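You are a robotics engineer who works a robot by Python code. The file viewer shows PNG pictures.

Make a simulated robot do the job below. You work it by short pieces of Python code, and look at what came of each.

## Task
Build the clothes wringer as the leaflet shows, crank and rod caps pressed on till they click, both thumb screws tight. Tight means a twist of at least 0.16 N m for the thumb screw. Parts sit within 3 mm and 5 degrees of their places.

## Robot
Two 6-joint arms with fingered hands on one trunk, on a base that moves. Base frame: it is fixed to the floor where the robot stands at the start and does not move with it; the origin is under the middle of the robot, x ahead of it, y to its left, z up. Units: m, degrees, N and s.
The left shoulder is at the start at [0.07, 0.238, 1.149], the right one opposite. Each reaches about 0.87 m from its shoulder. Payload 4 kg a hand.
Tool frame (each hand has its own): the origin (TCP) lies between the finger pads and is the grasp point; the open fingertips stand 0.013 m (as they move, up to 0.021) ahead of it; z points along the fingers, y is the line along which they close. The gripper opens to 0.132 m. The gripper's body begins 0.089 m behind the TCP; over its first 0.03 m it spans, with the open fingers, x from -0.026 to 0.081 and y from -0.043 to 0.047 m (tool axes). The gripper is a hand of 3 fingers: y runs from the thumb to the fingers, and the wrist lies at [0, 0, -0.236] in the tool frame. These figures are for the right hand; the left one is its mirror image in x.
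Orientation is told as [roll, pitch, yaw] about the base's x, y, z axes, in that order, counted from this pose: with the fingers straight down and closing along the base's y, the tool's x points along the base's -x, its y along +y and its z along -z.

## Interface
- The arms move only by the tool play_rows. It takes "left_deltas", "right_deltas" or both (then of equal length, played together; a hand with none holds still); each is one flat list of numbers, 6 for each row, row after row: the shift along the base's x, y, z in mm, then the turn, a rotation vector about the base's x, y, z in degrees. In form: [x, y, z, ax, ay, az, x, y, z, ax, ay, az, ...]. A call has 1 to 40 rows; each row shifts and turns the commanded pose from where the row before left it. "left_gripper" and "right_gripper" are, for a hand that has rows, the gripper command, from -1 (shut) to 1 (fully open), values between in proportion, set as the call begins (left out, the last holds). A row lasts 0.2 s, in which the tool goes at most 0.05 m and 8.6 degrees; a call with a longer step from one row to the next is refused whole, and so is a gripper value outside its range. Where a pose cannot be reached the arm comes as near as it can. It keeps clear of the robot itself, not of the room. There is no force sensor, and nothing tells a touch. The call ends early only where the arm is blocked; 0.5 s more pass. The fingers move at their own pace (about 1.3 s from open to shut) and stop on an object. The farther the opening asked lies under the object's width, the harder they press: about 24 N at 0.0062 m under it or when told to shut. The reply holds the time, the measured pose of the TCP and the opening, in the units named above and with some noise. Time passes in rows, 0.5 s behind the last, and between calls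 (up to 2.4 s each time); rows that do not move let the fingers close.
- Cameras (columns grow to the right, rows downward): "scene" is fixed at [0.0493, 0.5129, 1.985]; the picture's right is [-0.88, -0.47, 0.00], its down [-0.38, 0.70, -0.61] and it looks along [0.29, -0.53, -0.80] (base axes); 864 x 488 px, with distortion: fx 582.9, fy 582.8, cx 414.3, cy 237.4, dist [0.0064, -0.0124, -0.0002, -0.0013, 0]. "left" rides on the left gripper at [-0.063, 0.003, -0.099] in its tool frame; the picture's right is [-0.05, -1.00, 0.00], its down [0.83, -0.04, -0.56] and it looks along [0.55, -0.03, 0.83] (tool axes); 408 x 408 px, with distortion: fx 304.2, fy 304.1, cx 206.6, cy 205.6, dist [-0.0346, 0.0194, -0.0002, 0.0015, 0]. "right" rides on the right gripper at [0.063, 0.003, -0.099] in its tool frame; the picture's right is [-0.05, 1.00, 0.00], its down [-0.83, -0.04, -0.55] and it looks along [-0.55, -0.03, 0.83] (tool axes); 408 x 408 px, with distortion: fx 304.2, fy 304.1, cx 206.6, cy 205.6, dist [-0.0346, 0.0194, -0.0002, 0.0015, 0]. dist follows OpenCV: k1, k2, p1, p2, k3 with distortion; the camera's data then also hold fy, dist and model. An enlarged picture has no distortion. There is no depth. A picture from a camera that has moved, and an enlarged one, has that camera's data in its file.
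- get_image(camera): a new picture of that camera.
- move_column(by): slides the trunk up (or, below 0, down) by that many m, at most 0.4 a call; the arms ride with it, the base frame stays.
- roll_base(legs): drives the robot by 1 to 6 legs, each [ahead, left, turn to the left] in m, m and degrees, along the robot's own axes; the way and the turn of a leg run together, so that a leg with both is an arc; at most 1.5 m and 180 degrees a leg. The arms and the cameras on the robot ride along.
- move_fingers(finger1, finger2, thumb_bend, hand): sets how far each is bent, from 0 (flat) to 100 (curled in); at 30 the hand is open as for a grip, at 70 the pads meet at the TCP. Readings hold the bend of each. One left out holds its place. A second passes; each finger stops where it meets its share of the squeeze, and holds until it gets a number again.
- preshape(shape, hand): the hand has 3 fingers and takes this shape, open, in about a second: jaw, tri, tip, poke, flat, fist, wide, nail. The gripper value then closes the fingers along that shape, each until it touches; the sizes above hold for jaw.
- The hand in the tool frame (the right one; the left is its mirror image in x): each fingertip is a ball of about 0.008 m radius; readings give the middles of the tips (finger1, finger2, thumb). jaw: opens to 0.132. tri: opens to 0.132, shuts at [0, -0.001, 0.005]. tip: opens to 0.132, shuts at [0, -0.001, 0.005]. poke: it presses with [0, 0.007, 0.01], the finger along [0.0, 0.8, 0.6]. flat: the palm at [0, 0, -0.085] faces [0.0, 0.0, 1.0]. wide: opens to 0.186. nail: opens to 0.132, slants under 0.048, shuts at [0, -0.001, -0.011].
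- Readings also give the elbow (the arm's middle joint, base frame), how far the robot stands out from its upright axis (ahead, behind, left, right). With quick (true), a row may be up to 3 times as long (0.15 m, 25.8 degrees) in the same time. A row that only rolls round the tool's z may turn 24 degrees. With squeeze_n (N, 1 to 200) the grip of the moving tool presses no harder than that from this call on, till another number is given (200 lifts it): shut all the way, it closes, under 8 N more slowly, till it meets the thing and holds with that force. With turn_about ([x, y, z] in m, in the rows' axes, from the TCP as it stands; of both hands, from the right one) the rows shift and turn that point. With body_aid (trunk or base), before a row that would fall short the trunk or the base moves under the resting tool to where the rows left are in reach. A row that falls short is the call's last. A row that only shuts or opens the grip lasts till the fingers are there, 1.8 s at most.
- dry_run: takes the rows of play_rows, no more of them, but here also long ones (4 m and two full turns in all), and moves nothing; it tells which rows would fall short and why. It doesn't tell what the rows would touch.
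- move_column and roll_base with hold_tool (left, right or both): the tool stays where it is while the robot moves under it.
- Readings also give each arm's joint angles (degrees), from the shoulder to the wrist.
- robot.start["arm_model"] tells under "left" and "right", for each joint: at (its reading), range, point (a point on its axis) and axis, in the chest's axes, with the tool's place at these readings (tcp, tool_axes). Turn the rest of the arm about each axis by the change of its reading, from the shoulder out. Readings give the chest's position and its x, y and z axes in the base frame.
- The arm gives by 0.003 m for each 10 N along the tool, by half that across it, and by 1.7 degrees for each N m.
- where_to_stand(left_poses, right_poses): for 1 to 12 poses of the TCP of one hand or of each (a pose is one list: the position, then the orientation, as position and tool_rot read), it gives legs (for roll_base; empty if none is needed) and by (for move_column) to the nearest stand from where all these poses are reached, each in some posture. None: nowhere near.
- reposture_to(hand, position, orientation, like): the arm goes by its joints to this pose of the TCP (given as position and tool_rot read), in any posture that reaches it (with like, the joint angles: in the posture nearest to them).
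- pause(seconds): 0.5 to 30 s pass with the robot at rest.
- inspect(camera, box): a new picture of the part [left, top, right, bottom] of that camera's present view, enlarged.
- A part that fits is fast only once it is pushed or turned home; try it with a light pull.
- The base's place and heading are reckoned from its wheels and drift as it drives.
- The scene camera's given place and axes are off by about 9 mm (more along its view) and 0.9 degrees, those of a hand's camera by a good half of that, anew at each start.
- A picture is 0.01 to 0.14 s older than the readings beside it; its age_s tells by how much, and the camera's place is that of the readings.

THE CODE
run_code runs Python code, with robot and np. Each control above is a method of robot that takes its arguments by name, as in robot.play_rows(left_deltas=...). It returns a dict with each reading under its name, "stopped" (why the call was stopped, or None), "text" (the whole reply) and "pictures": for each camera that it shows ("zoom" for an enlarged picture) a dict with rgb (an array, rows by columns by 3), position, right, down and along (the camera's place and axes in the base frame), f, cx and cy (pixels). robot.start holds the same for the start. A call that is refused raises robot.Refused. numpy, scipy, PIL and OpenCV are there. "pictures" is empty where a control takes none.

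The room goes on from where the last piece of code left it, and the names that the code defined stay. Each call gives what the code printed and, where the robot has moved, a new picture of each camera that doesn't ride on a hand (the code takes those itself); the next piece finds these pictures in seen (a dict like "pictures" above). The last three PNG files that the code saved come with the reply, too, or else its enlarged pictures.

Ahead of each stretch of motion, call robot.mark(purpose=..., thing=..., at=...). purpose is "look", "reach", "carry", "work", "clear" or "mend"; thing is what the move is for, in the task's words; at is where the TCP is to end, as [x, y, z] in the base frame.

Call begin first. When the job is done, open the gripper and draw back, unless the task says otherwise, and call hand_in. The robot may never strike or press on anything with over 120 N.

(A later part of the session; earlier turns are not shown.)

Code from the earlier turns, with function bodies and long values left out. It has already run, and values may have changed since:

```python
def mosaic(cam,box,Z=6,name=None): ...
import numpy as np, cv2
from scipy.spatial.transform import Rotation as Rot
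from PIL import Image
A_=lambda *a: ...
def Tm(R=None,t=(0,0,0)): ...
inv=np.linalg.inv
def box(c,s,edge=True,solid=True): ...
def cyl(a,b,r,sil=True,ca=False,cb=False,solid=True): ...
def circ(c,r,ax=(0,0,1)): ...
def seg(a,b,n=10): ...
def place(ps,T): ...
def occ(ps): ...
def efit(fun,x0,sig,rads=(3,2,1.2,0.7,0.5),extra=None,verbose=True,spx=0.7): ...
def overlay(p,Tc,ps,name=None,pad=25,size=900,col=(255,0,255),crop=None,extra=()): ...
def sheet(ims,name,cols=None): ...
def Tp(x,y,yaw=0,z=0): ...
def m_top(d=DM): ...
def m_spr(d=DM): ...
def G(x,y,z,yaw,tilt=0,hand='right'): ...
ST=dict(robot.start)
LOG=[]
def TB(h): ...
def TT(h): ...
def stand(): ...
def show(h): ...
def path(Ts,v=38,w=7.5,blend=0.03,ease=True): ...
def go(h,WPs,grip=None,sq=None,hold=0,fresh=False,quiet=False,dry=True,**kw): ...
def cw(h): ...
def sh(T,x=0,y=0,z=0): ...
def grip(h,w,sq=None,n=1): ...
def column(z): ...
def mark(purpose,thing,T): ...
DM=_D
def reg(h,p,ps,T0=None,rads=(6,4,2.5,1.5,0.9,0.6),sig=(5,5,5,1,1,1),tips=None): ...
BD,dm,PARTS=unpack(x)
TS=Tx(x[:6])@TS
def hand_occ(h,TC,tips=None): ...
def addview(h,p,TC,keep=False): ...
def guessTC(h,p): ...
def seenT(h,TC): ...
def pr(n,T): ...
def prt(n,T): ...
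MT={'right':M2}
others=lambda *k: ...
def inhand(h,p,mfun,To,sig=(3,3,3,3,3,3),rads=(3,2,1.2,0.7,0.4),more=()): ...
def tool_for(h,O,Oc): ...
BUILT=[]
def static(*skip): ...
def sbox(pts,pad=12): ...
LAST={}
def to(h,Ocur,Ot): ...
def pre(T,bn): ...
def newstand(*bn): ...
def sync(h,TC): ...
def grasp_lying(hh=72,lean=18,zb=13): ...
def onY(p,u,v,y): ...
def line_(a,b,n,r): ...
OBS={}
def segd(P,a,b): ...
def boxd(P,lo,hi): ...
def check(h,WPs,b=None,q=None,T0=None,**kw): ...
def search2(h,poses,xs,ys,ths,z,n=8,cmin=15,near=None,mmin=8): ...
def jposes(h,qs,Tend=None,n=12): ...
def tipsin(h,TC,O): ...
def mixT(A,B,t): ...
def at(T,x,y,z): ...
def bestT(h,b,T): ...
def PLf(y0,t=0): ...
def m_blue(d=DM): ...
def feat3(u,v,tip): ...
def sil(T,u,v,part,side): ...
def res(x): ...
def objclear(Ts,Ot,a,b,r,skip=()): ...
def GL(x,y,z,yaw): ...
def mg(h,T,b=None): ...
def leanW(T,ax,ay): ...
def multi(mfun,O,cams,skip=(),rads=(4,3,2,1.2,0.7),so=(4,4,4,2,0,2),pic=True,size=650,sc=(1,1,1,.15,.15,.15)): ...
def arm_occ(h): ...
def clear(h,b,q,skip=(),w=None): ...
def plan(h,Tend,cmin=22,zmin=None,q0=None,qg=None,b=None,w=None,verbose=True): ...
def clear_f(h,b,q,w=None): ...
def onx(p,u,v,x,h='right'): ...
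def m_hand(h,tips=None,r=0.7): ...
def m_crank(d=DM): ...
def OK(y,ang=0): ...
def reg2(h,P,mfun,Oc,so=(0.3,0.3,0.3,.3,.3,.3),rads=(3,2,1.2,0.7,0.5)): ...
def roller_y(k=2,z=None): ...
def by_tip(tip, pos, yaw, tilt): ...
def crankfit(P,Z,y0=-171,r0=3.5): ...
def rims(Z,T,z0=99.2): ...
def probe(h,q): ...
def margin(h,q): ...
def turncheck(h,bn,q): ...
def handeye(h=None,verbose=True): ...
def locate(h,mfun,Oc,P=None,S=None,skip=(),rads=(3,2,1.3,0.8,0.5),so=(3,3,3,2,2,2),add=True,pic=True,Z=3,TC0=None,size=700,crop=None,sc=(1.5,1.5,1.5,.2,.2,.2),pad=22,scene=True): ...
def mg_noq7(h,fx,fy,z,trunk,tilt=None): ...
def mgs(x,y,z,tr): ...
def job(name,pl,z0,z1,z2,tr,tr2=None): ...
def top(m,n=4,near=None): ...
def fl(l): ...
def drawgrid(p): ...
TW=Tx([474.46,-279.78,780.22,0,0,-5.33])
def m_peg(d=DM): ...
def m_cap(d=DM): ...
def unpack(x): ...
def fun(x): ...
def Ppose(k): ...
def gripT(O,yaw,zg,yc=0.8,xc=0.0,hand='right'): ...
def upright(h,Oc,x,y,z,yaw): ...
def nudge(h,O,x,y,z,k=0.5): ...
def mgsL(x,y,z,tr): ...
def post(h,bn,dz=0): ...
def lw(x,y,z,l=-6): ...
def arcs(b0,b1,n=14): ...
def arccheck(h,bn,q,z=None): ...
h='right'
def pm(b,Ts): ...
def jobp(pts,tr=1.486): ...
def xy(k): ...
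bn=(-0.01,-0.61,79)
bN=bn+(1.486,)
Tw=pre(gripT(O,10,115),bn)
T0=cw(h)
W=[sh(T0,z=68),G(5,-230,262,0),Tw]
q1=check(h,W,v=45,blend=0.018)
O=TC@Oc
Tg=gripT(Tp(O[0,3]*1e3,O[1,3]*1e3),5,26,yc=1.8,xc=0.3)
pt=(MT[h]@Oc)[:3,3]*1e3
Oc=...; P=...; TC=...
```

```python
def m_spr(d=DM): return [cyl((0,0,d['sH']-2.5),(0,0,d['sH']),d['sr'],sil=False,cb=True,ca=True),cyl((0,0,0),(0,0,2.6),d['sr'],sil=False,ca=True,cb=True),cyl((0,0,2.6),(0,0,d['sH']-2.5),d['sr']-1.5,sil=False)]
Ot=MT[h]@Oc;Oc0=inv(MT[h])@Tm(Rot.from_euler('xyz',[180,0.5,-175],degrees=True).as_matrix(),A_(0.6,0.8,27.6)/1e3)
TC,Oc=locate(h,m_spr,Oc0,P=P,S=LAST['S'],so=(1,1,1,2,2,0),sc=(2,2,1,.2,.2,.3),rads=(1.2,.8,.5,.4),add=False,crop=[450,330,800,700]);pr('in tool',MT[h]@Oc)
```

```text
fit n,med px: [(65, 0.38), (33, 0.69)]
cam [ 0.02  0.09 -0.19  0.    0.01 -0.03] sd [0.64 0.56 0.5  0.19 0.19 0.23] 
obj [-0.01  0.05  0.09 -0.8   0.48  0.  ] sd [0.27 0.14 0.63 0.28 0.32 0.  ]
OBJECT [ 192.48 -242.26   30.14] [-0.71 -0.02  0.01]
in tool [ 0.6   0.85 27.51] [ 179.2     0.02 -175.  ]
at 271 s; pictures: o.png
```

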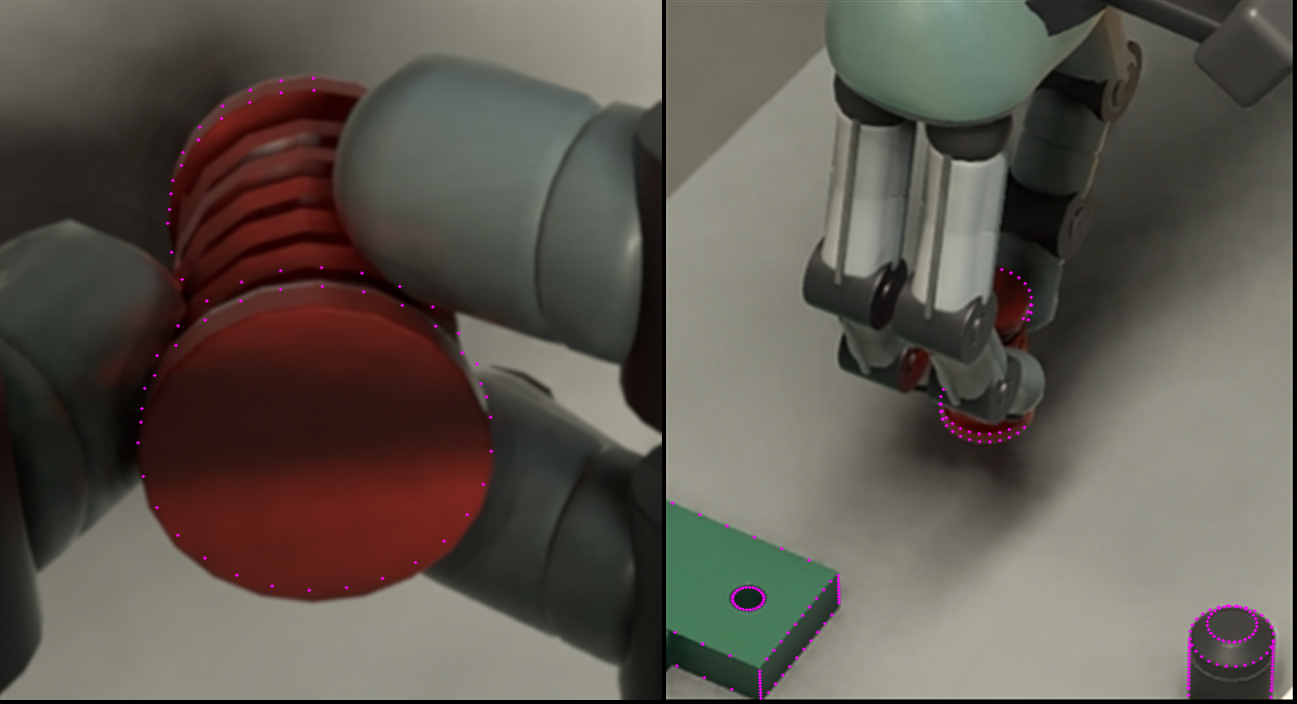

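```python
S_=LAST['S']
Oc0=inv(MT[h])@Tm(Rot.from_euler('xyz',[179.3,-2,-175],degrees=True).as_matrix(),A_(0.7,0.8,27.5)/1e3)
TC,Oc=locate(h,m_spr,Oc0,P=P,S=S_,so=(1,1,1.5,2,2,0),sc=(2,2,1,.2,.2,.3),rads=(.7,.5,.4,.4),add=False,crop=[450,330,800,700]);pr('in tool',MT[h]@Oc)
```

```text
fit n,med px: [(76, 0.3), (36, 0.57)]
cam [ 0.11 -0.05 -0.02 -0.01  0.    0.02] sd [0.61 0.49 0.42 0.18 0.19 0.21] 
obj [-0.34  0.09  0.56 -0.11 -0.19  0.  ] sd [0.23 0.14 0.37 0.26 0.3  0.  ]
OBJECT [ 192.07 -242.13   30.51] [-0.7   1.8  -0.03]
in tool [ 1.01  0.93 26.93] [ 179.19   -1.81 -175.  ]
at 271 s; pictures: o.png
```

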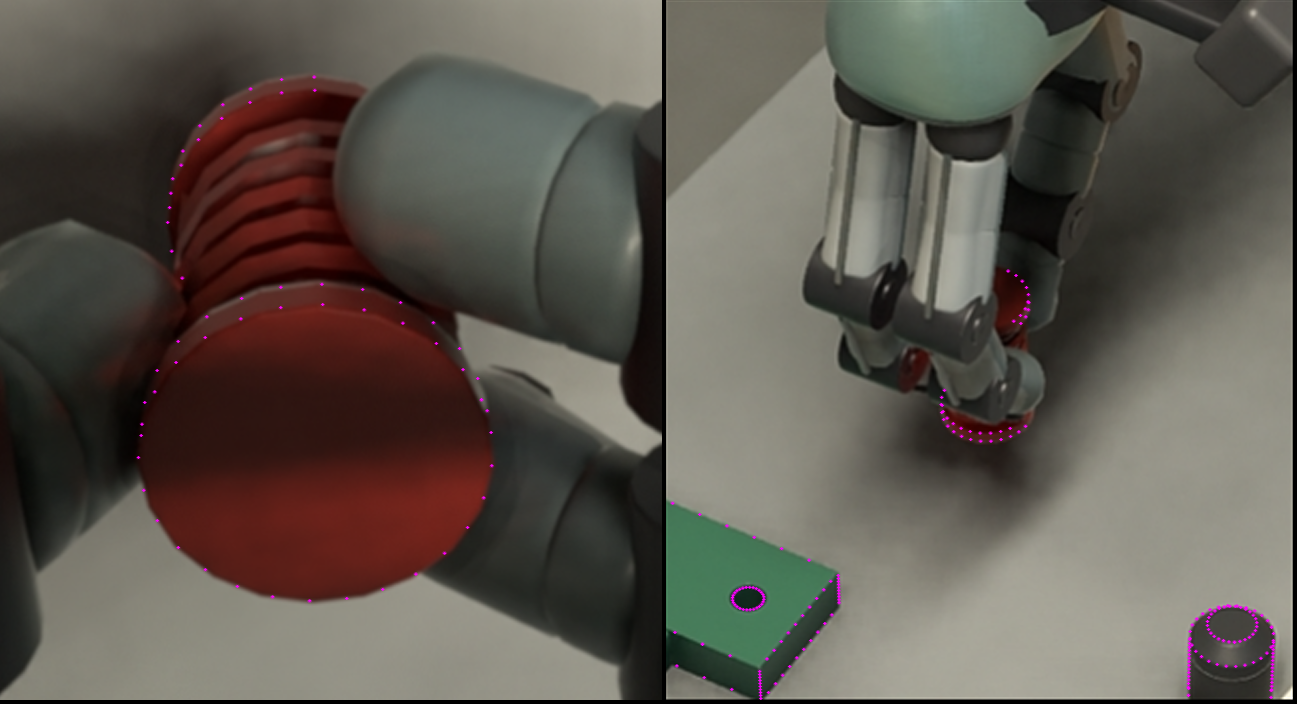

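```python
sync(h,TC)
Th=upright(h,Oc,-0.3,150.6,228,0);prt('Th',Th)
W=[G(185,-190,110,4),G(130,-30,205,2),G(30,70,262,0),sh(Th,y=-25,z=10),Th]
q1=check(h,W,v=42,blend=0.015)
Ts=path([TB(h)]+[TW@T for T in W],v=42,blend=0.015);print(objclear(Ts,MT[h]@Oc,(0,0,8),(0,0,27),13))
go(h,W,v=42,blend=0.015)
P=mosaic(h,[0,0,408,408],3)
TC,Oc=locate(h,m_spr,Oc,P=P,so=(.3,.3,.3,.5,.5,0),sc=(3,3,2,.25,.25,.4),rads=(5,3,2,1.3,.8,.5),pad=40);pr('in tool',MT[h]@Oc);print(tipsin(h,TC,np.eye(4)))
```

```text
Th [ -0.17 149.37 254.94] [ 0.65 -1.87 -0.01]
rows 14 min margin 11 at row 11 [23, 24, 0, 80, 22, -104, -11] max step 7 end q [32, 17, 0, 67, 13, -99, -14] clearance ((5, 'fingers', 'rods'), 13)
[(148, 'blkR'), (134, 'blkR'), (119, 'blkR'), (107, 'blkR'), (103, 'blkR'), (108, 'white'), (100, 'white'), (86, 'white'), (71, 'white'), (62, 'white'), (62, 'white'), (37, 'rods'), (15, 'rods'), (9, 'rods')]
t 274.9 right W pos [ -1.1 149.7 253.5] rot [ 0.3 -1.9  0.1] grip 8.3 bend [68.0, 67.0, 67.0] q [32, 17, 0, 68, 13, -100, -13] trunk 1.486
   meas-cmd [-0.9   0.32 -1.41 -0.35 -0.03  0.05]
fit n,med px: [(377, 0.61), (22, 1.18)]
cam [-0.87 -1.71 -0.06 -0.16  0.16  0.32] sd [0.16 0.27 0.26 0.04 0.03 0.08] 
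obj [-0.11  0.15 -0.15 -0.71 -0.15  0.  ] sd [0.17 0.13 0.22 0.24 0.27 0.  ]
OBJECT [ -2.6  150.25 225.58] [-0.72 -0.35 -5.1 ]
TW [ 469.33 -272.45  780.17   -4.98] res [0.77, -0.25, 0.78, -0.3, -0.17, 0.19]
in tool [ 1.1  1.1 27.1] [ 178.48   -1.66 -174.99]
[[-13.8 161.2 245.8]
 [  9.7 161.8 246.7]
 [ -2.7 133.3 248.8]]
at 275 s; pictures: scene, o.png
```

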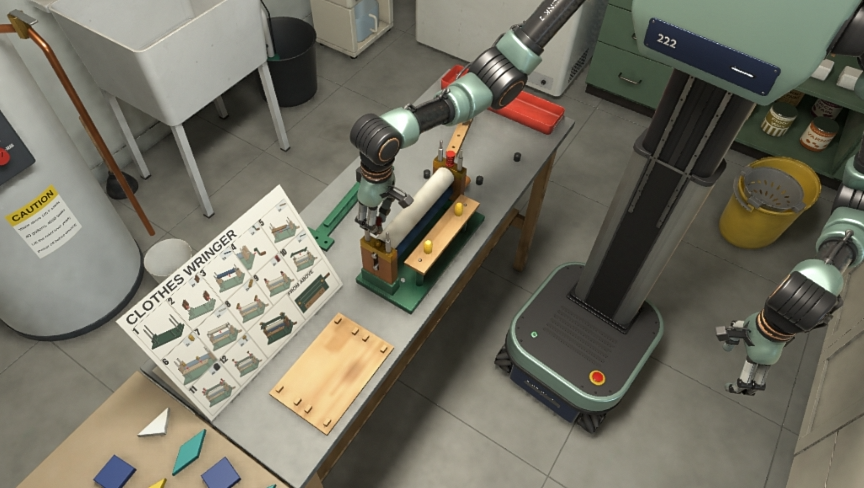

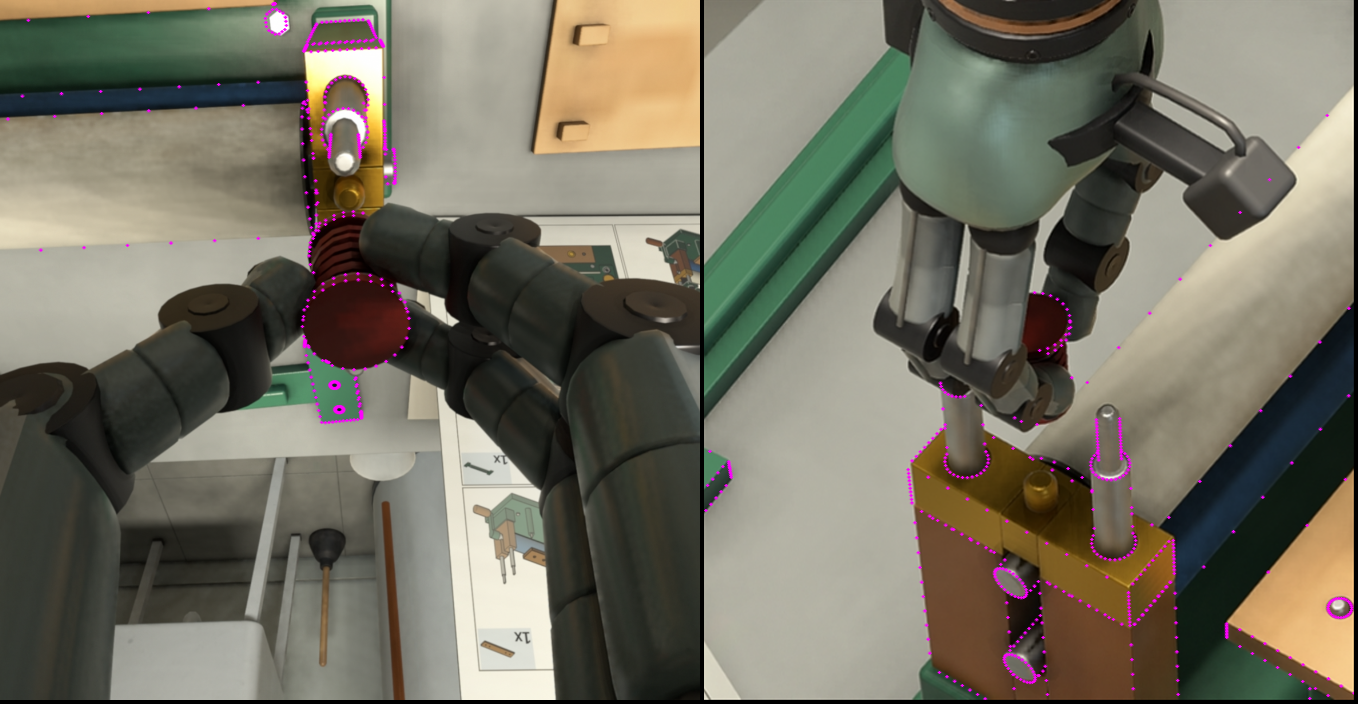

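```python
S_=LAST['S'];oc_=occ(static())
def m_pin(x): return [cyl((x[0],x[1],171.5),(x[0],x[1],x[2]-2.5),x[3],ca=True),cyl((x[0],x[1],x[2]-2.5),(x[0],x[1],x[2]),x[4],sil=False,cb=True)]
def fun(x): return [(P,TC,m_pin(x)+oc_),(S_,TS,m_pin(x)+oc_)]
x,sd=efit(fun,[-0.3,150.6,182,4.7,2.8],[1.5,1.5,2,.7,.7],rads=(1.5,1,.7,.5));print(np.round(x,2),np.round(sd,2))
sheet([overlay(*v,size=450,pad=30) for v in fun(x)],'o.png')
```

```text
fit n,med px: [(68, 0.36), (73, 0.26)]
[ -0.41 149.85 182.15   5.21   3.24] [0.13 0.07 0.38 0.07 0.11]
at 275 s; pictures: o.png
```

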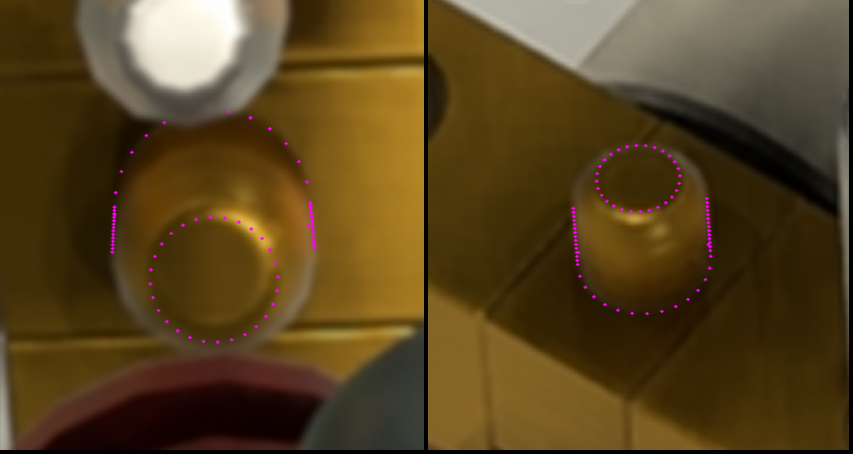

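```python
go(h,[nudge(h,TC@Oc,-0.4,150.1,215),nudge(h,TC@Oc,-0.4,150.1,186)],v=14,blend=0.003)
P=mosaic(h,[0,0,408,408],3)
TC,Oc=locate(h,m_spr,Oc,P=P,so=(.2,.2,.2,.4,.4,0),sc=(2,2,2,.2,.2,.3),pad=40);pr('in tool',MT[h]@Oc)
```

```text
t 276.1 right W pos [  1.8 148.3 215.3] rot [ 0.6 -1.7  0.1] grip 8.3 bend [68.0, 67.0, 67.0] q [31, 17, 0, 62, 13, -93, -14] trunk 1.486
   meas-cmd [ 0.15 -0.55 -0.02 -0.43  0.03  0.06]
fit n,med px: [(412, 0.54), (22, 0.73)]
cam [ 0.44 -0.28  0.51 -0.01 -0.03 -0.11] sd [0.07 0.15 0.17 0.03 0.03 0.05] 
obj [-0.02 -0.02 -0.04 -0.1   0.    0.  ] sd [0.15 0.11 0.16 0.21 0.24 0.  ]
OBJECT [  1.83 149.79 187.44] [-0.87 -0.01 -4.82]
TW [ 469.29 -272.53  780.18   -4.98] res [-0.08, 0.28, 0.55, 0.08, -0.01, -0.07]
in tool [ 1.13  1.08 27.15] [ 178.38   -1.66 -175.  ]
at 276 s; pictures: scene, o.png
```

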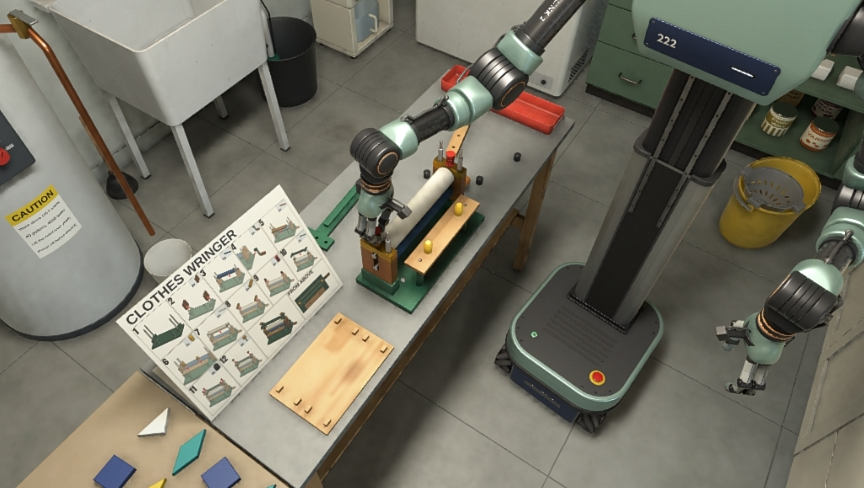

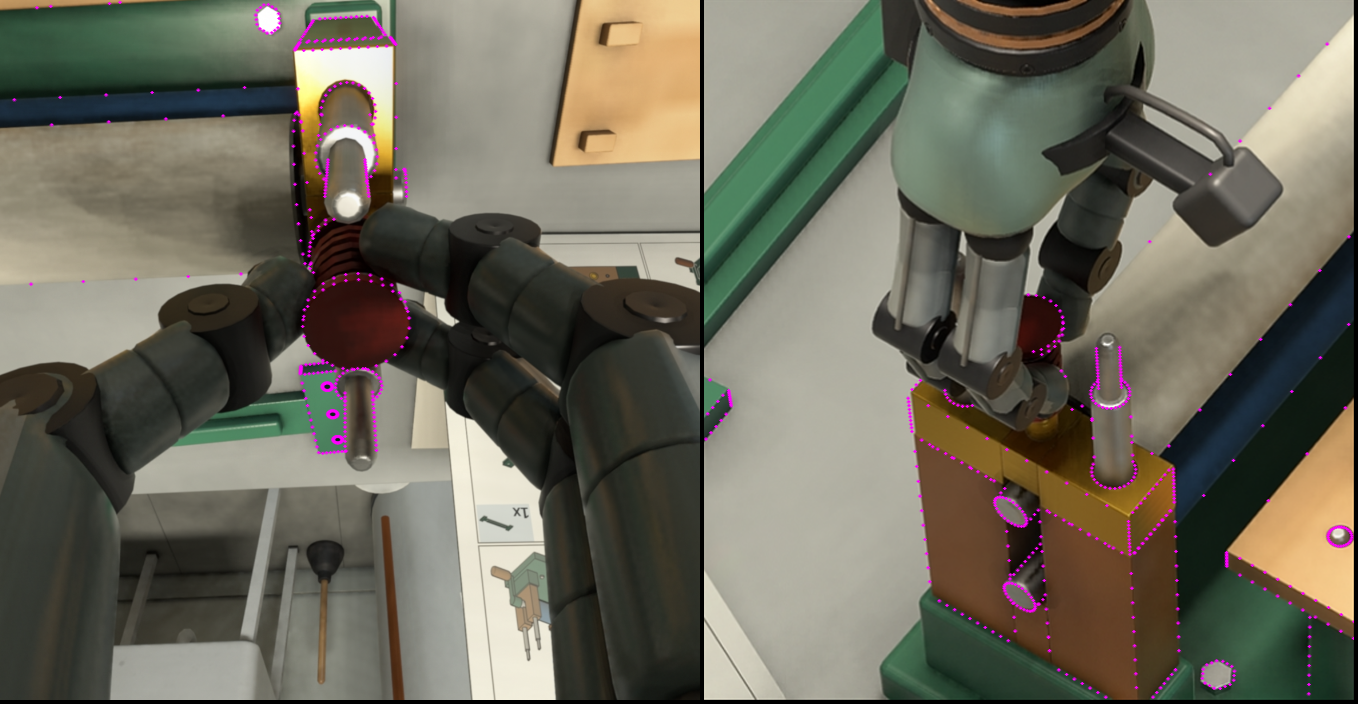

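```python
go(h,[nudge(h,TC@Oc,-0.3,150.0,183.8)],v=4)
P=mosaic(h,[0,0,408,408],3)
TC,Oc=locate(h,m_spr,Oc,P=P,so=(.2,.2,.2,.4,.4,0),sc=(2,2,2,.2,.2,.3),pad=40,pic=False)
p=(TC@Oc)[:3,3]*1e3
if np.hypot(p[0]+0.4,p[1]-149.9)<1.3:
    T0=cw(h);dx,dy=(-0.4-p[0])*0.7,(149.9-p[1])*0.7;T=sh(T0,x=dx,y=dy,z=171-p[2]-0.5)
    mark('work','red spring',T)
    go(h,[sh(T0,x=dx,y=dy,z=-1.5),T],v=3.5,blend=0.0005)
    P=mosaic(h,[0,0,408,408],3)
    TC,Oc=locate(h,m_spr,Oc,P=P,so=(.7,.7,1.5,1,1,0),sc=(2,2,2,.2,.2,.3),pad=40);pr('in tool',MT[h]@Oc)
```

```text
t 277.0 right W pos [ -0.1 148.4 212.2] rot [ 1.4 -1.8 -0. ] grip 8.3 bend [68.0, 67.0, 67.0] q [30, 17, 0, 63, 13, -92, -14] trunk 1.486
   meas-cmd [ 0.39 -0.51  0.53 -0.07 -0.04 -0.01]
fit n,med px: [(419, 0.54), (20, 0.88)]
cam [ 0.71 -0.5   0.09 -0.03 -0.05 -0.09] sd [0.07 0.13 0.16 0.03 0.03 0.05] 
obj [-0.01 -0.05 -0.04 -0.09  0.07  0.  ] sd [0.15 0.11 0.16 0.21 0.24 0.  ]
OBJECT [ -0.32 150.   184.27] [-0.23 -0.01 -4.89]
TW [ 469.33 -272.64  780.18   -4.99] res [0.21, 0.5, 0.31, 0.09, -0.03, -0.04]
t 278.0 right W pos [  0.1 147.8 199.9] rot [ 1.4 -1.8  0.1] grip 8.4 bend [68.0, 67.0, 67.0] q [30, 16, 0, 60, 13, -90, -14] trunk 1.486
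   meas-cmd [ 0.71 -1.12  2.   -0.07 -0.04  0.09]
fit n,med px: [(420, 0.51), (20, 1.02)]
cam [-0.14  0.22 -0.84 -0.05 -0.05 -0.01] sd [0.06 0.11 0.13 0.03 0.03 0.05] 
obj [ 0.11 -0.06 -0.18 -0.09  0.01  0.  ] sd [0.31 0.16 0.36 0.3  0.4  0.  ]
OBJECT [ -0.53 149.55 172.92] [-0.31  0.01 -4.88]
TW [ 469.38 -272.6   780.18   -4.99] res [0.17, -0.19, -0.85, 0.04, -0.05, 0.02]
in tool [ 1.05  0.95 27.35] [ 178.19   -1.74 -174.99]
at 278 s; pictures: scene, n.png, o.png
```

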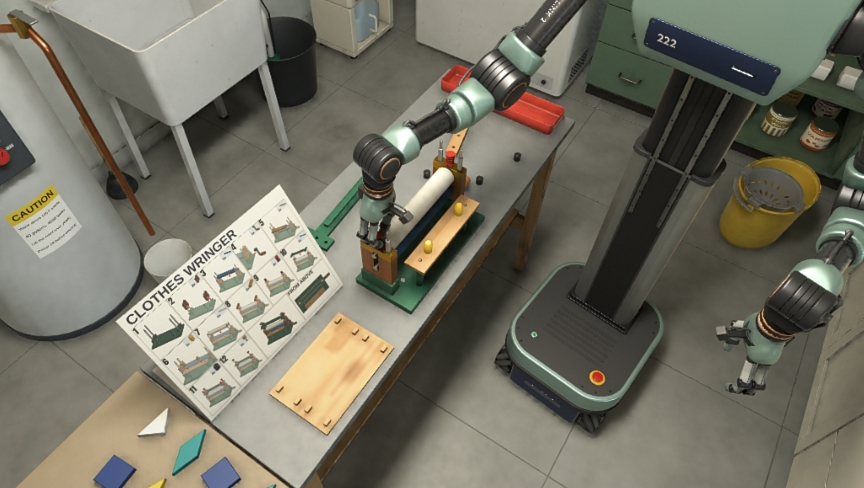

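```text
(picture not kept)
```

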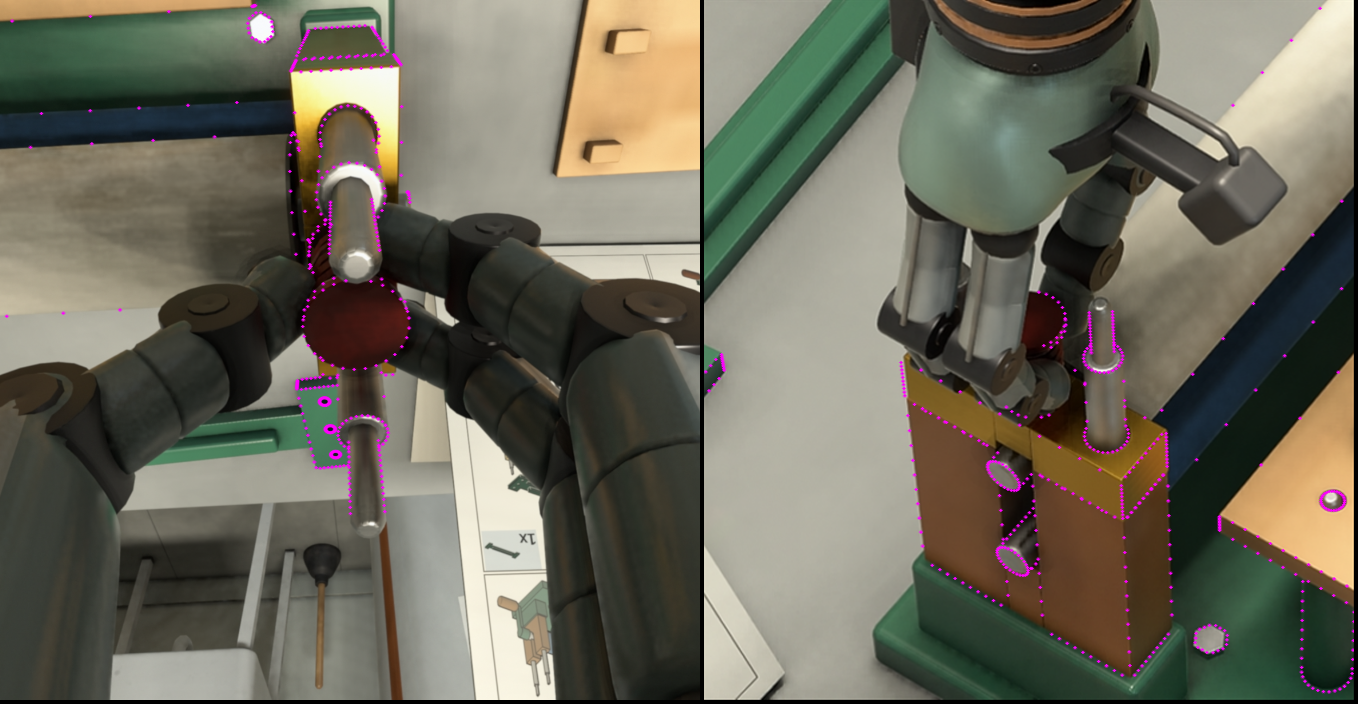

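```python
BUILT.append((m_spr,Tp(-0.4,149.8,0,172.5)))
OBS['sprL']=np.array([[0,150,z,11] for z in (180,190,197)],float)
O=Ppose('top');yt=PARTS['top'][3]-90;b=stand()
for tr in (1.42,1.39,1.36,1.33):
    bb=b[:3]+(tr,);dz=(b[3]-tr)*1e3
    print(tr,pm(bb,[gripT(O,yt,15),gripT(O,yt,60)]),pm(b,[gripT(O,yt,60+dz)]),clear(h,bb,bestT(h,bb,gripT(O,yt,15))[1],w=60))
print(pm(b,[G(0,0,z,-90) for z in (225,262,275)]+[G(110,-10,265,-88)]))
```

```text
Traceback (most recent call last):
  File "code200", line 6, in <module>
    print(tr,pm(bb,[gripT(O,yt,15),gripT(O,yt,60)]),pm(b,[gripT(O,yt,60+dz)]),clear(h,bb,bestT(h,bb,gripT(O,yt,15))[1],w=60))
                                                                              ~~~~~^^^^^^^^^^^^^^^^^^^^^^^^^^^^^^^^^^^^^^^^^
  File "code88", line 4, in clear
    out=_cl(h,b,q,skip);p,R=fk(h,q);T=inv(TW)@Tm(Rz(b[2]),(b[0],b[1],b[3]))@Tm(R,p);w=(ST[h+'_grip_width']*1e3 if w is None else w)/2
  File "code56", line 16, in clear
    p,R,pts,axs=fk(h,q,True);Tb=inv(TW)@Tm(Rz(b[2]),(b[0],b[1],b[3]));pts=ap(Tb,pts)*1e3;T=Tb@Tm(R,p);a6=Tb[:3,:3]@axs[4];out=[]
                ~~^^^^^^^^^^
  File "code9", line 21, in fk
    Rj=rod(m['ax'][j],np.radians(q[j]-m['at'][j])); tj=m['pt'][j]-Rj@m['pt'][j]
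                                 ~^^^
TypeError: 'NoneType' object is not subscriptable
at 278 s; pictures: none, as the robot has not moved
```

```python
for tr in (1.39,1.36,1.34,1.32):
    bb=b[:3]+(tr,);dz=(b[3]-tr)*1e3;q=bestT(h,bb,gripT(O,yt,15))[1]
    print(tr,pm(bb,[gripT(O,yt,15),gripT(O,yt,60)]),pm(b,[gripT(O,yt,60+dz)]),None if q is None else clear(h,bb,q,w=60))
print(pm(b,[G(0,0,z,-90) for z in (225,262,275)]+[G(110,-10,265,-88)]))
```

```text
1.39 [(-99, None), (24, [23, 43, 39, -74, 46])] [(24, [23, 43, 39, -74, 46])] None
1.36 [(18, [26, 41, 33, -71, 43]), (33, [19, 46, 48, -79, 50])] [(33, [19, 46, 48, -79, 50])] [(69, 'fore', 'rods'), (99, 'upper', 'rods')]
1.34 [(26, [22, 43, 41, -75, 47]), (34, [17, 48, 53, -81, 52])] [(34, [17, 48, 53, -81, 52])] [(61, 'fore', 'rods'), (90, 'upper', 'rods')]
1.32 [(32, [20, 45, 47, -78, 50]), (31, [16, 50, 57, -84, 55])] [(31, [16, 50, 57, -84, 55])] [(57, 'fore', 'rods'), (86, 'upper', 'rods')]
[(16, [2, 33, 98, -99, 88]), (12, [3, 36, 103, -103, 91]), (10, [3, 37, 104, -105, 92]), (22, [3, 51, 89, -93, 81])]
at 278 s; pictures: none, as the robot has not moved
```

```python
T0=cw(h);Tg=gripT(O,yt,16,yc=-1.2)
W=[sh(T0,z=68),G(110,70,258,-38),sh(Tg,z=190)];check(h,W,v=45,w=8.3,blend=0.018)
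mark('clear','red spring',W[0])
go(h,[sh(T0,z=1.8)],grip=58,hold=1,quiet=True)
mark('reach','green top bar',Tg)
go(h,W,v=45,w=8.3,blend=0.018)
O2=multi(m_spr,Tp(-0.4,149.8,0,172.5),['scene'],so=(0.3,0.3,3,2,2,0),rads=(1.5,1,0.7),size=400)
Image.open('o.png').save('a.png')
column(1.35);show(h)
P=mosaic(h,[0,0,408,408],3)
TC,Oc=locate(h,m_top,inv(guessTC(h,P))@O,P=P,skip=('top',),so=(2,2,1,.2,.2,.5),sc=(2,2,2,.2,.2,.3),size=850)
```

```text
rows 13 min margin 15 at row 2 [29, 22, 0, 71, 19, -100, -4] max step 7 end q [18, 48, 0, 52, 46, -81, 52] clearance ((-1, 'fingers', 'rods'), 0)
t 282.7 right W pos [234.7 -26.9 205.6] rot [ -0.2   0.2 -85.9] grip 57.7 bend [53.0, 52.0, 52.0] q [17, 49, 0, 53, 47, -81, 52] trunk 1.486
   meas-cmd [ 2.73 -3.83 -0.38  0.18  0.21 -0.21]
fit n,med px: [(66, 0.33)]
obj [-0.16 -0.11 -0.34  0.47 -0.02  0.  ] sd [0.24 0.26 0.58 0.7  0.57 0.  ] cams [0. 0. 0. 0. 0. 0.]
OBJECT [ -0.56 149.69 172.16] [ 0.47 -0.02 -0.  ]
t 284.9 right W pos [233.9 -25.9  70.2] rot [ -0.2   0.1 -85.9] grip 57.7 bend [53.0, 52.0, 52.0] q [17, 49, 0, 53, 47, -82, 52] trunk 1.350
fit n,med px: [(181, 0.43), (297, 0.46)]
cam [ 0.33  0.68 -0.25 -0.04  0.01 -0.14] sd [0.82 0.58 0.5  0.13 0.15 0.1 ] 
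obj [-0.21  0.83 -0.45  0.01 -0.01 -0.12] sd [0.33 0.4  0.45 0.13 0.15 0.13]
OBJECT [230.79 -22.89   0.18] [-0.03  0.06  4.29]
TW [ 469.36 -272.45  780.17   -5.  ] res [-0.38, 0.19, -0.62, 0.07, -0.04, -0.11]
at 285 s; pictures: scene, a.png, o.png
```

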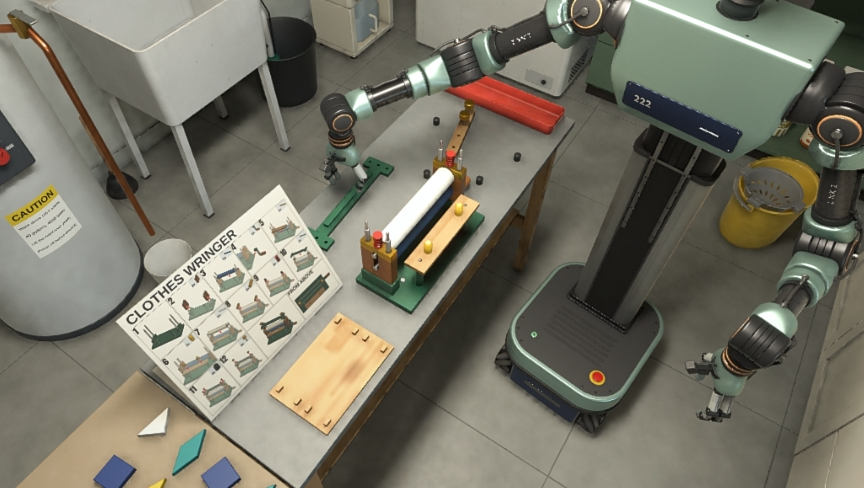

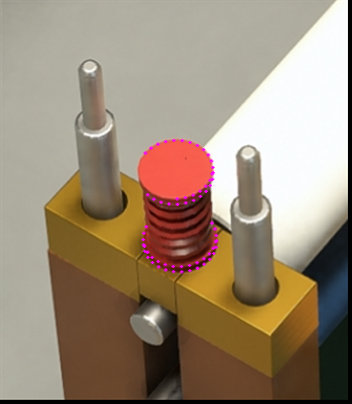

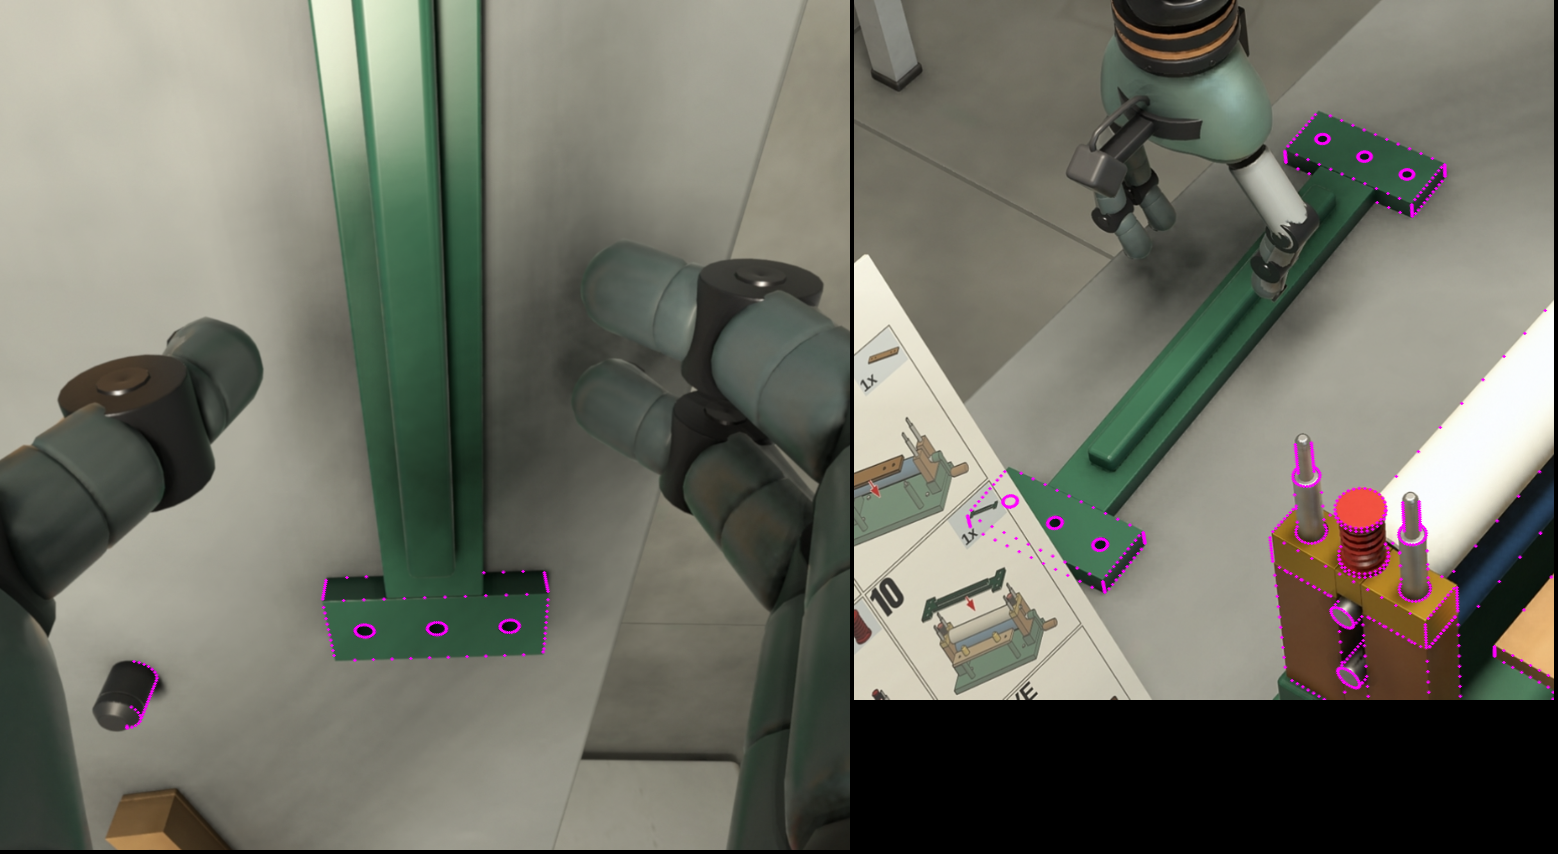

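```python
S_=LAST['S'];Ob=TC@Oc
DM.update(tB=36.,tT=11.3,rW=16.,rH=21.,rL=220.)
def m_top(d=DM):
    ps=[box((0,s*150,d['tH']/2),(d['tL'],d['tW'],d['tH'])) for s in (-1,1)]+[box((0,0,d['tT']/2),(d['tB'],300-d['tW'],d['tT']),edge=False),box((0,0,(d['tT']+d['rH'])/2),(d['rW'],d['rL'],d['rH']-d['tT']),edge=False)]+[circ((x,s*150,d['tH']),d['th']) for s in (-1,1) for x in (-28,0,28)]
    L=150-d['tW']/2
    for s in (-1,1):
        ps+=[seg((s*d['tB']/2,-L,z),(s*d['tB']/2,L,z),30) for z in (0,d['tT'])]+[seg((s*d['rW']/2,-d['rL']/2,z),(s*d['rW']/2,d['rL']/2,z),30) for z in (d['tT'],d['rH'])]
        ps+=[seg((-d['rW']/2+2,s*d['rL']/2,z),(d['rW']/2-2,s*d['rL']/2,z),6) for z in (d['tT'],d['rH'])]
    return ps
PARTS['top'][0]=m_top
ks=['tB','tT','rW','rH','rL','th'];st=static('top');ao=arm_occ('left')+arm_occ('right');ho=hand_occ(h,TC)
def fun(x):
    d=dict(DM);d.update(zip(ks,x));ob=place(m_top(d),Ob);return [(P,TC,ob+ho),(S_,TS,ob+ho+ao+occ(st))]
x,sd=efit(fun,[DM[k] for k in ks],[2,.5,3,3,5,.5],rads=(2.5,1.5,1,.7,.5));print(dict(zip(ks,np.round(x,1))),np.round(sd,2))
V=fun(x);sheet([overlay(*V[0],size=900,crop=[400,0,850,1000]),overlay(*V[1],size=900)],'o.png')
```

```text
fit n,med px: [(261, 0.29), (457, 0.18)]
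{'tB': np.float64(35.7), 'tT': np.float64(11.3), 'rW': np.float64(16.2), 'rH': np.float64(21.7), 'rL': np.float64(219.4), 'th': np.float64(4.0)} [0.13 0.21 0.1  0.24 0.6  0.06]
at 285 s; pictures: o.png
```

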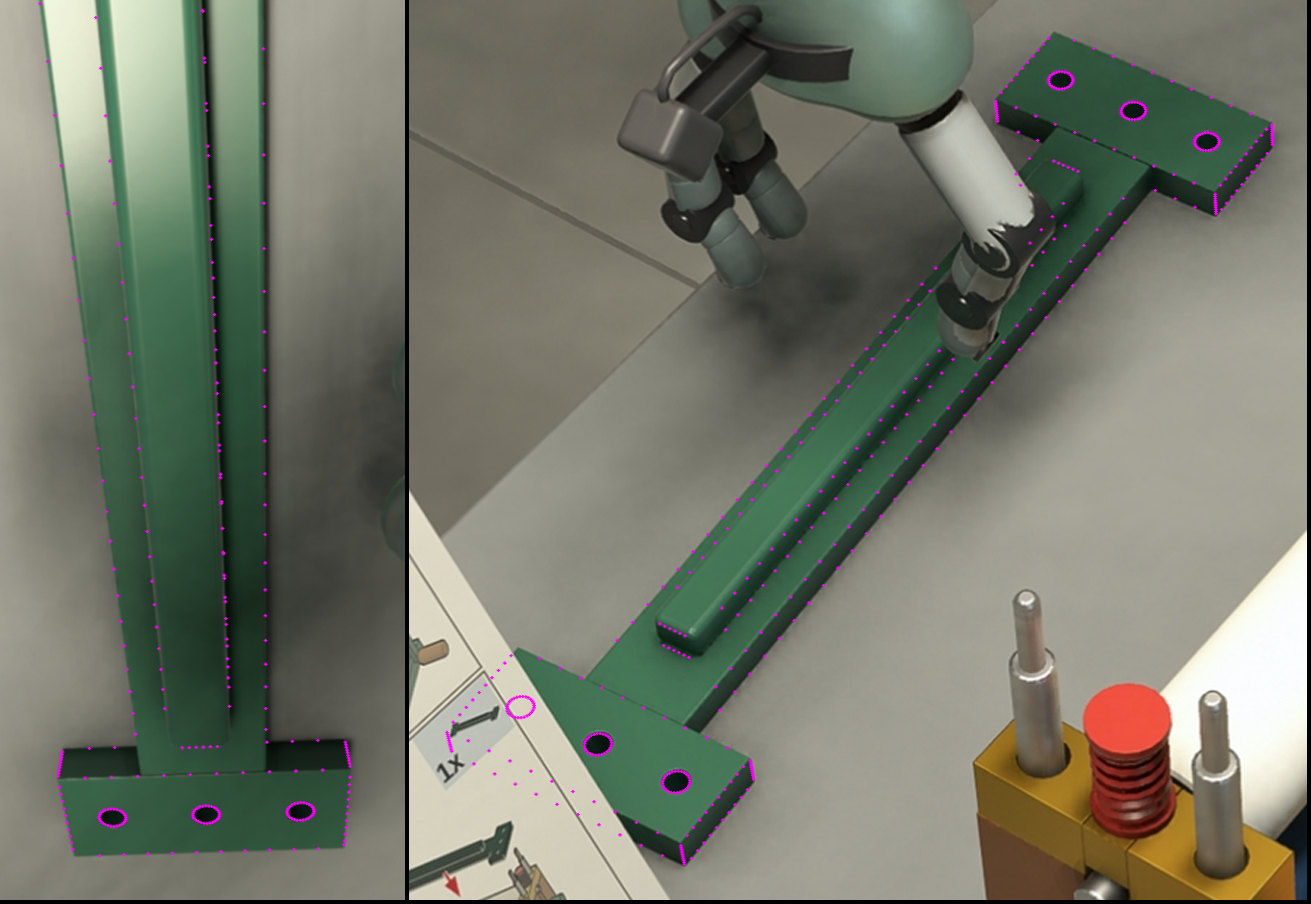

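```python
DM.update(zip(ks,x))
for l in LOG:
    if 125<l['time']<140 and 'right_position' in l: print(round(l['time'],1),round((l['right_position'][2]-0.7802)*1e3,1),l['right_grip_width'],end=' | ')
sync(h,TC);Tg=gripT(Tp(Ob[0,3]*1e3,Ob[1,3]*1e3),np.degrees(np.arctan2(Ob[1,0],Ob[0,0]))-90,14.5,yc=-1.2)
go(h,[sh(Tg,z=14),Tg],v=16,blend=0.004)
P=mosaic(h,[0,0,408,408],3)
TC,Oc=locate(h,m_top,inv(guessTC(h,P))@Ob,P=P,skip=('top',),so=(2,2,2,.2,.2,.5),sc=(2,2,2,.2,.2,.3));print(tipsin(h,TC,TC@Oc));pr('in tool',MT[h]@Oc)
```

```text
125.1 33.4 0.0431 | 126.4 33.8 0.0198 | 127.3 34.3 0.0194 | 128.3 34.7 0.0193 | 129.7 34.0 0.0464 | 131.4 112.1 0.0704 | 133.0 110.7 0.0704 | 135.0 15.3 0.0684 | 136.3 15.1 0.0498 | 137.6 36.4 0.0492 | t 286.2 right W pos [230.8 -22.2  13.9] rot [ -0.2   0.1 -85.9] grip 57.2 bend [53.0, 53.0, 52.0] q [24, 42, 0, 37, 40, -73, 45] trunk 1.350
   meas-cmd [-1.14  0.57 -0.57  0.09  0.21 -0.19]
fit n,med px: [(241, 0.27), (422, 0.19)]
cam [ 0.41  0.65  0.13 -0.   -0.01 -0.04] sd [0.78 0.43 1.46 0.11 0.15 0.12] 
obj [ 0.27 -0.14 -1.26 -0.02 -0.15 -0.05] sd [0.05 0.3  0.23 0.09 0.1  0.03]
OBJECT [231.45 -23.61  -0.81] [-0.05 -0.06  4.27]
TW [ 469.35 -272.32  780.15   -5.  ] res [-0.49, 0.25, -0.26, 0.04, 0.0, -0.03]
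[[ 35.5  12.1  10. ]
 [ 35.6 -12.1  10.7]
 [-39.1   0.2  11.2]]
in tool [-0.03  0.71 15.35] [179.93   0.3   89.95]
at 286 s; pictures: scene, o.png
```

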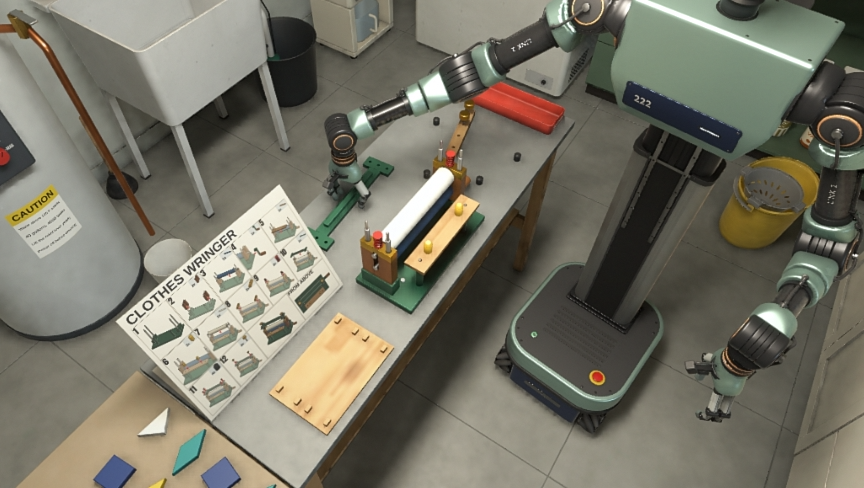

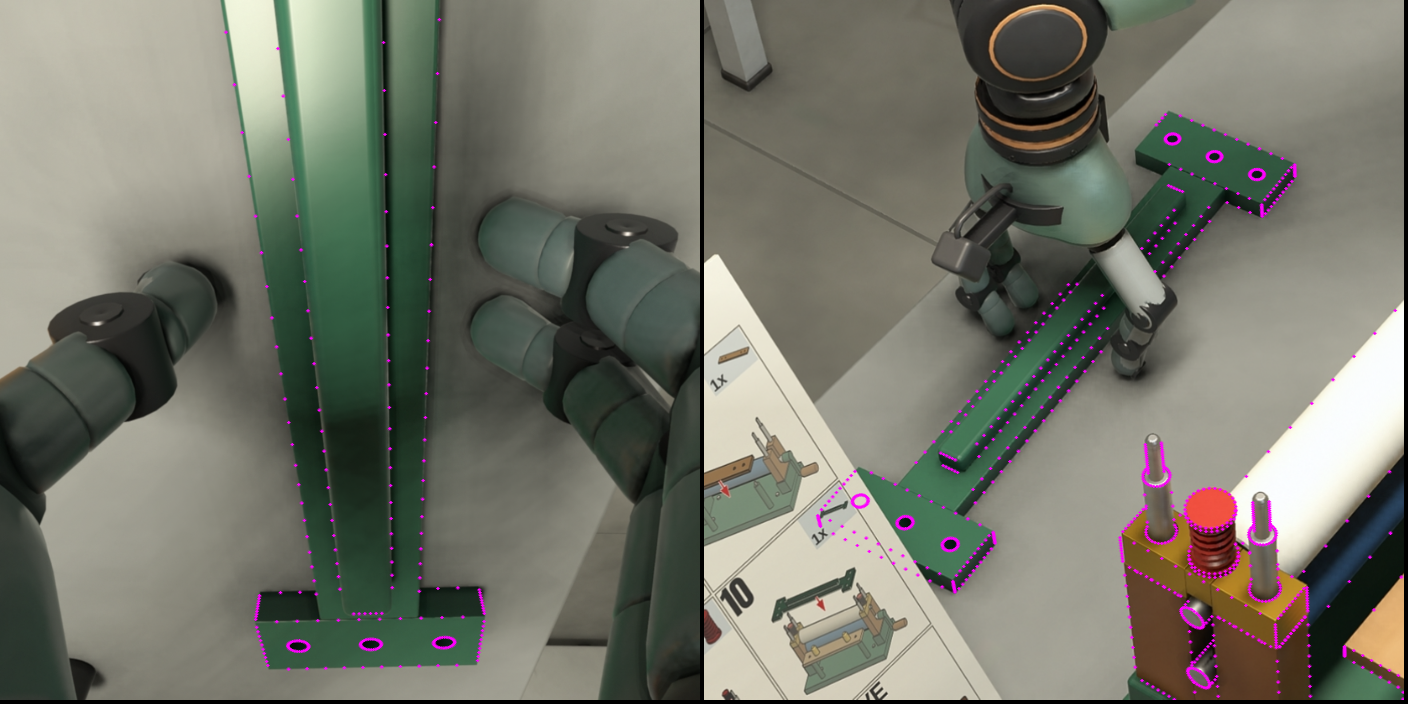

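```python
go(h,[sh(cw(h),x=1.5,z=-0.7)],grip=0,sq=22,hold=4,v=10);print(ST['right_fingertips']);del PARTS['top']
mark('carry','green top bar',G(0,0,226,-90))
go(h,[sh(cw(h),z=22)],v=9)
P=mosaic(h,[0,0,408,408],3)
TC,Oc=locate(h,m_top,Oc,P=P,so=(3,2,2,3,3,1.5),sc=(1,1,1,.15,.15,.2),rads=(4,3,2,1.3,.8,.5),add=False);print(tipsin(h,TC,TC@Oc));pr('in tool',MT[h]@Oc)
```

```text
t 287.7 right W pos [233.9 -22.7  14.1] rot [  0.2   0.  -85.7] grip 34.4 bend [61.0, 61.0, 58.0] q [25, 42, 0, 36, 40, -72, 45] trunk 1.350
   meas-cmd [ 0.4   0.23  0.33  0.01 -0.2   0.01]
[[0.0117, 0.0232, 0.0051], [-0.0126, 0.023, 0.005], [-0.0002, -0.0275, 0.0037]]
t 289.4 right W pos [232.7 -20.5  35.3] rot [  0.1  -0.1 -85.7] grip 32.6 bend [62.0, 62.0, 59.0] q [21, 44, 0, 45, 42, -77, 48] trunk 1.350
   meas-cmd [-0.8   2.44 -0.47 -0.09 -0.11  0.01]
fit n,med px: [(240, 0.27), (421, 0.25)]
cam [-0.61  0.06  0.64  0.06  0.01 -0.15] sd [0.48 0.38 0.83 0.09 0.12 0.09] 
obj [-2.76 -0.33  0.82 -0.5   0.73 -0.29] sd [0.05 0.28 0.24 0.09 0.11 0.03]
OBJECT [229.73 -22.69  20.23] [-0.63  0.42  4.2 ]
[[ 23.7  12.4  10.3]
 [ 23.1 -11.    9.1]
 [-24.   -0.3  11.3]]
in tool [-0.36 -2.05 14.55] [179.43  -0.42  90.24]
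at 289 s; pictures: scene, o.png
```

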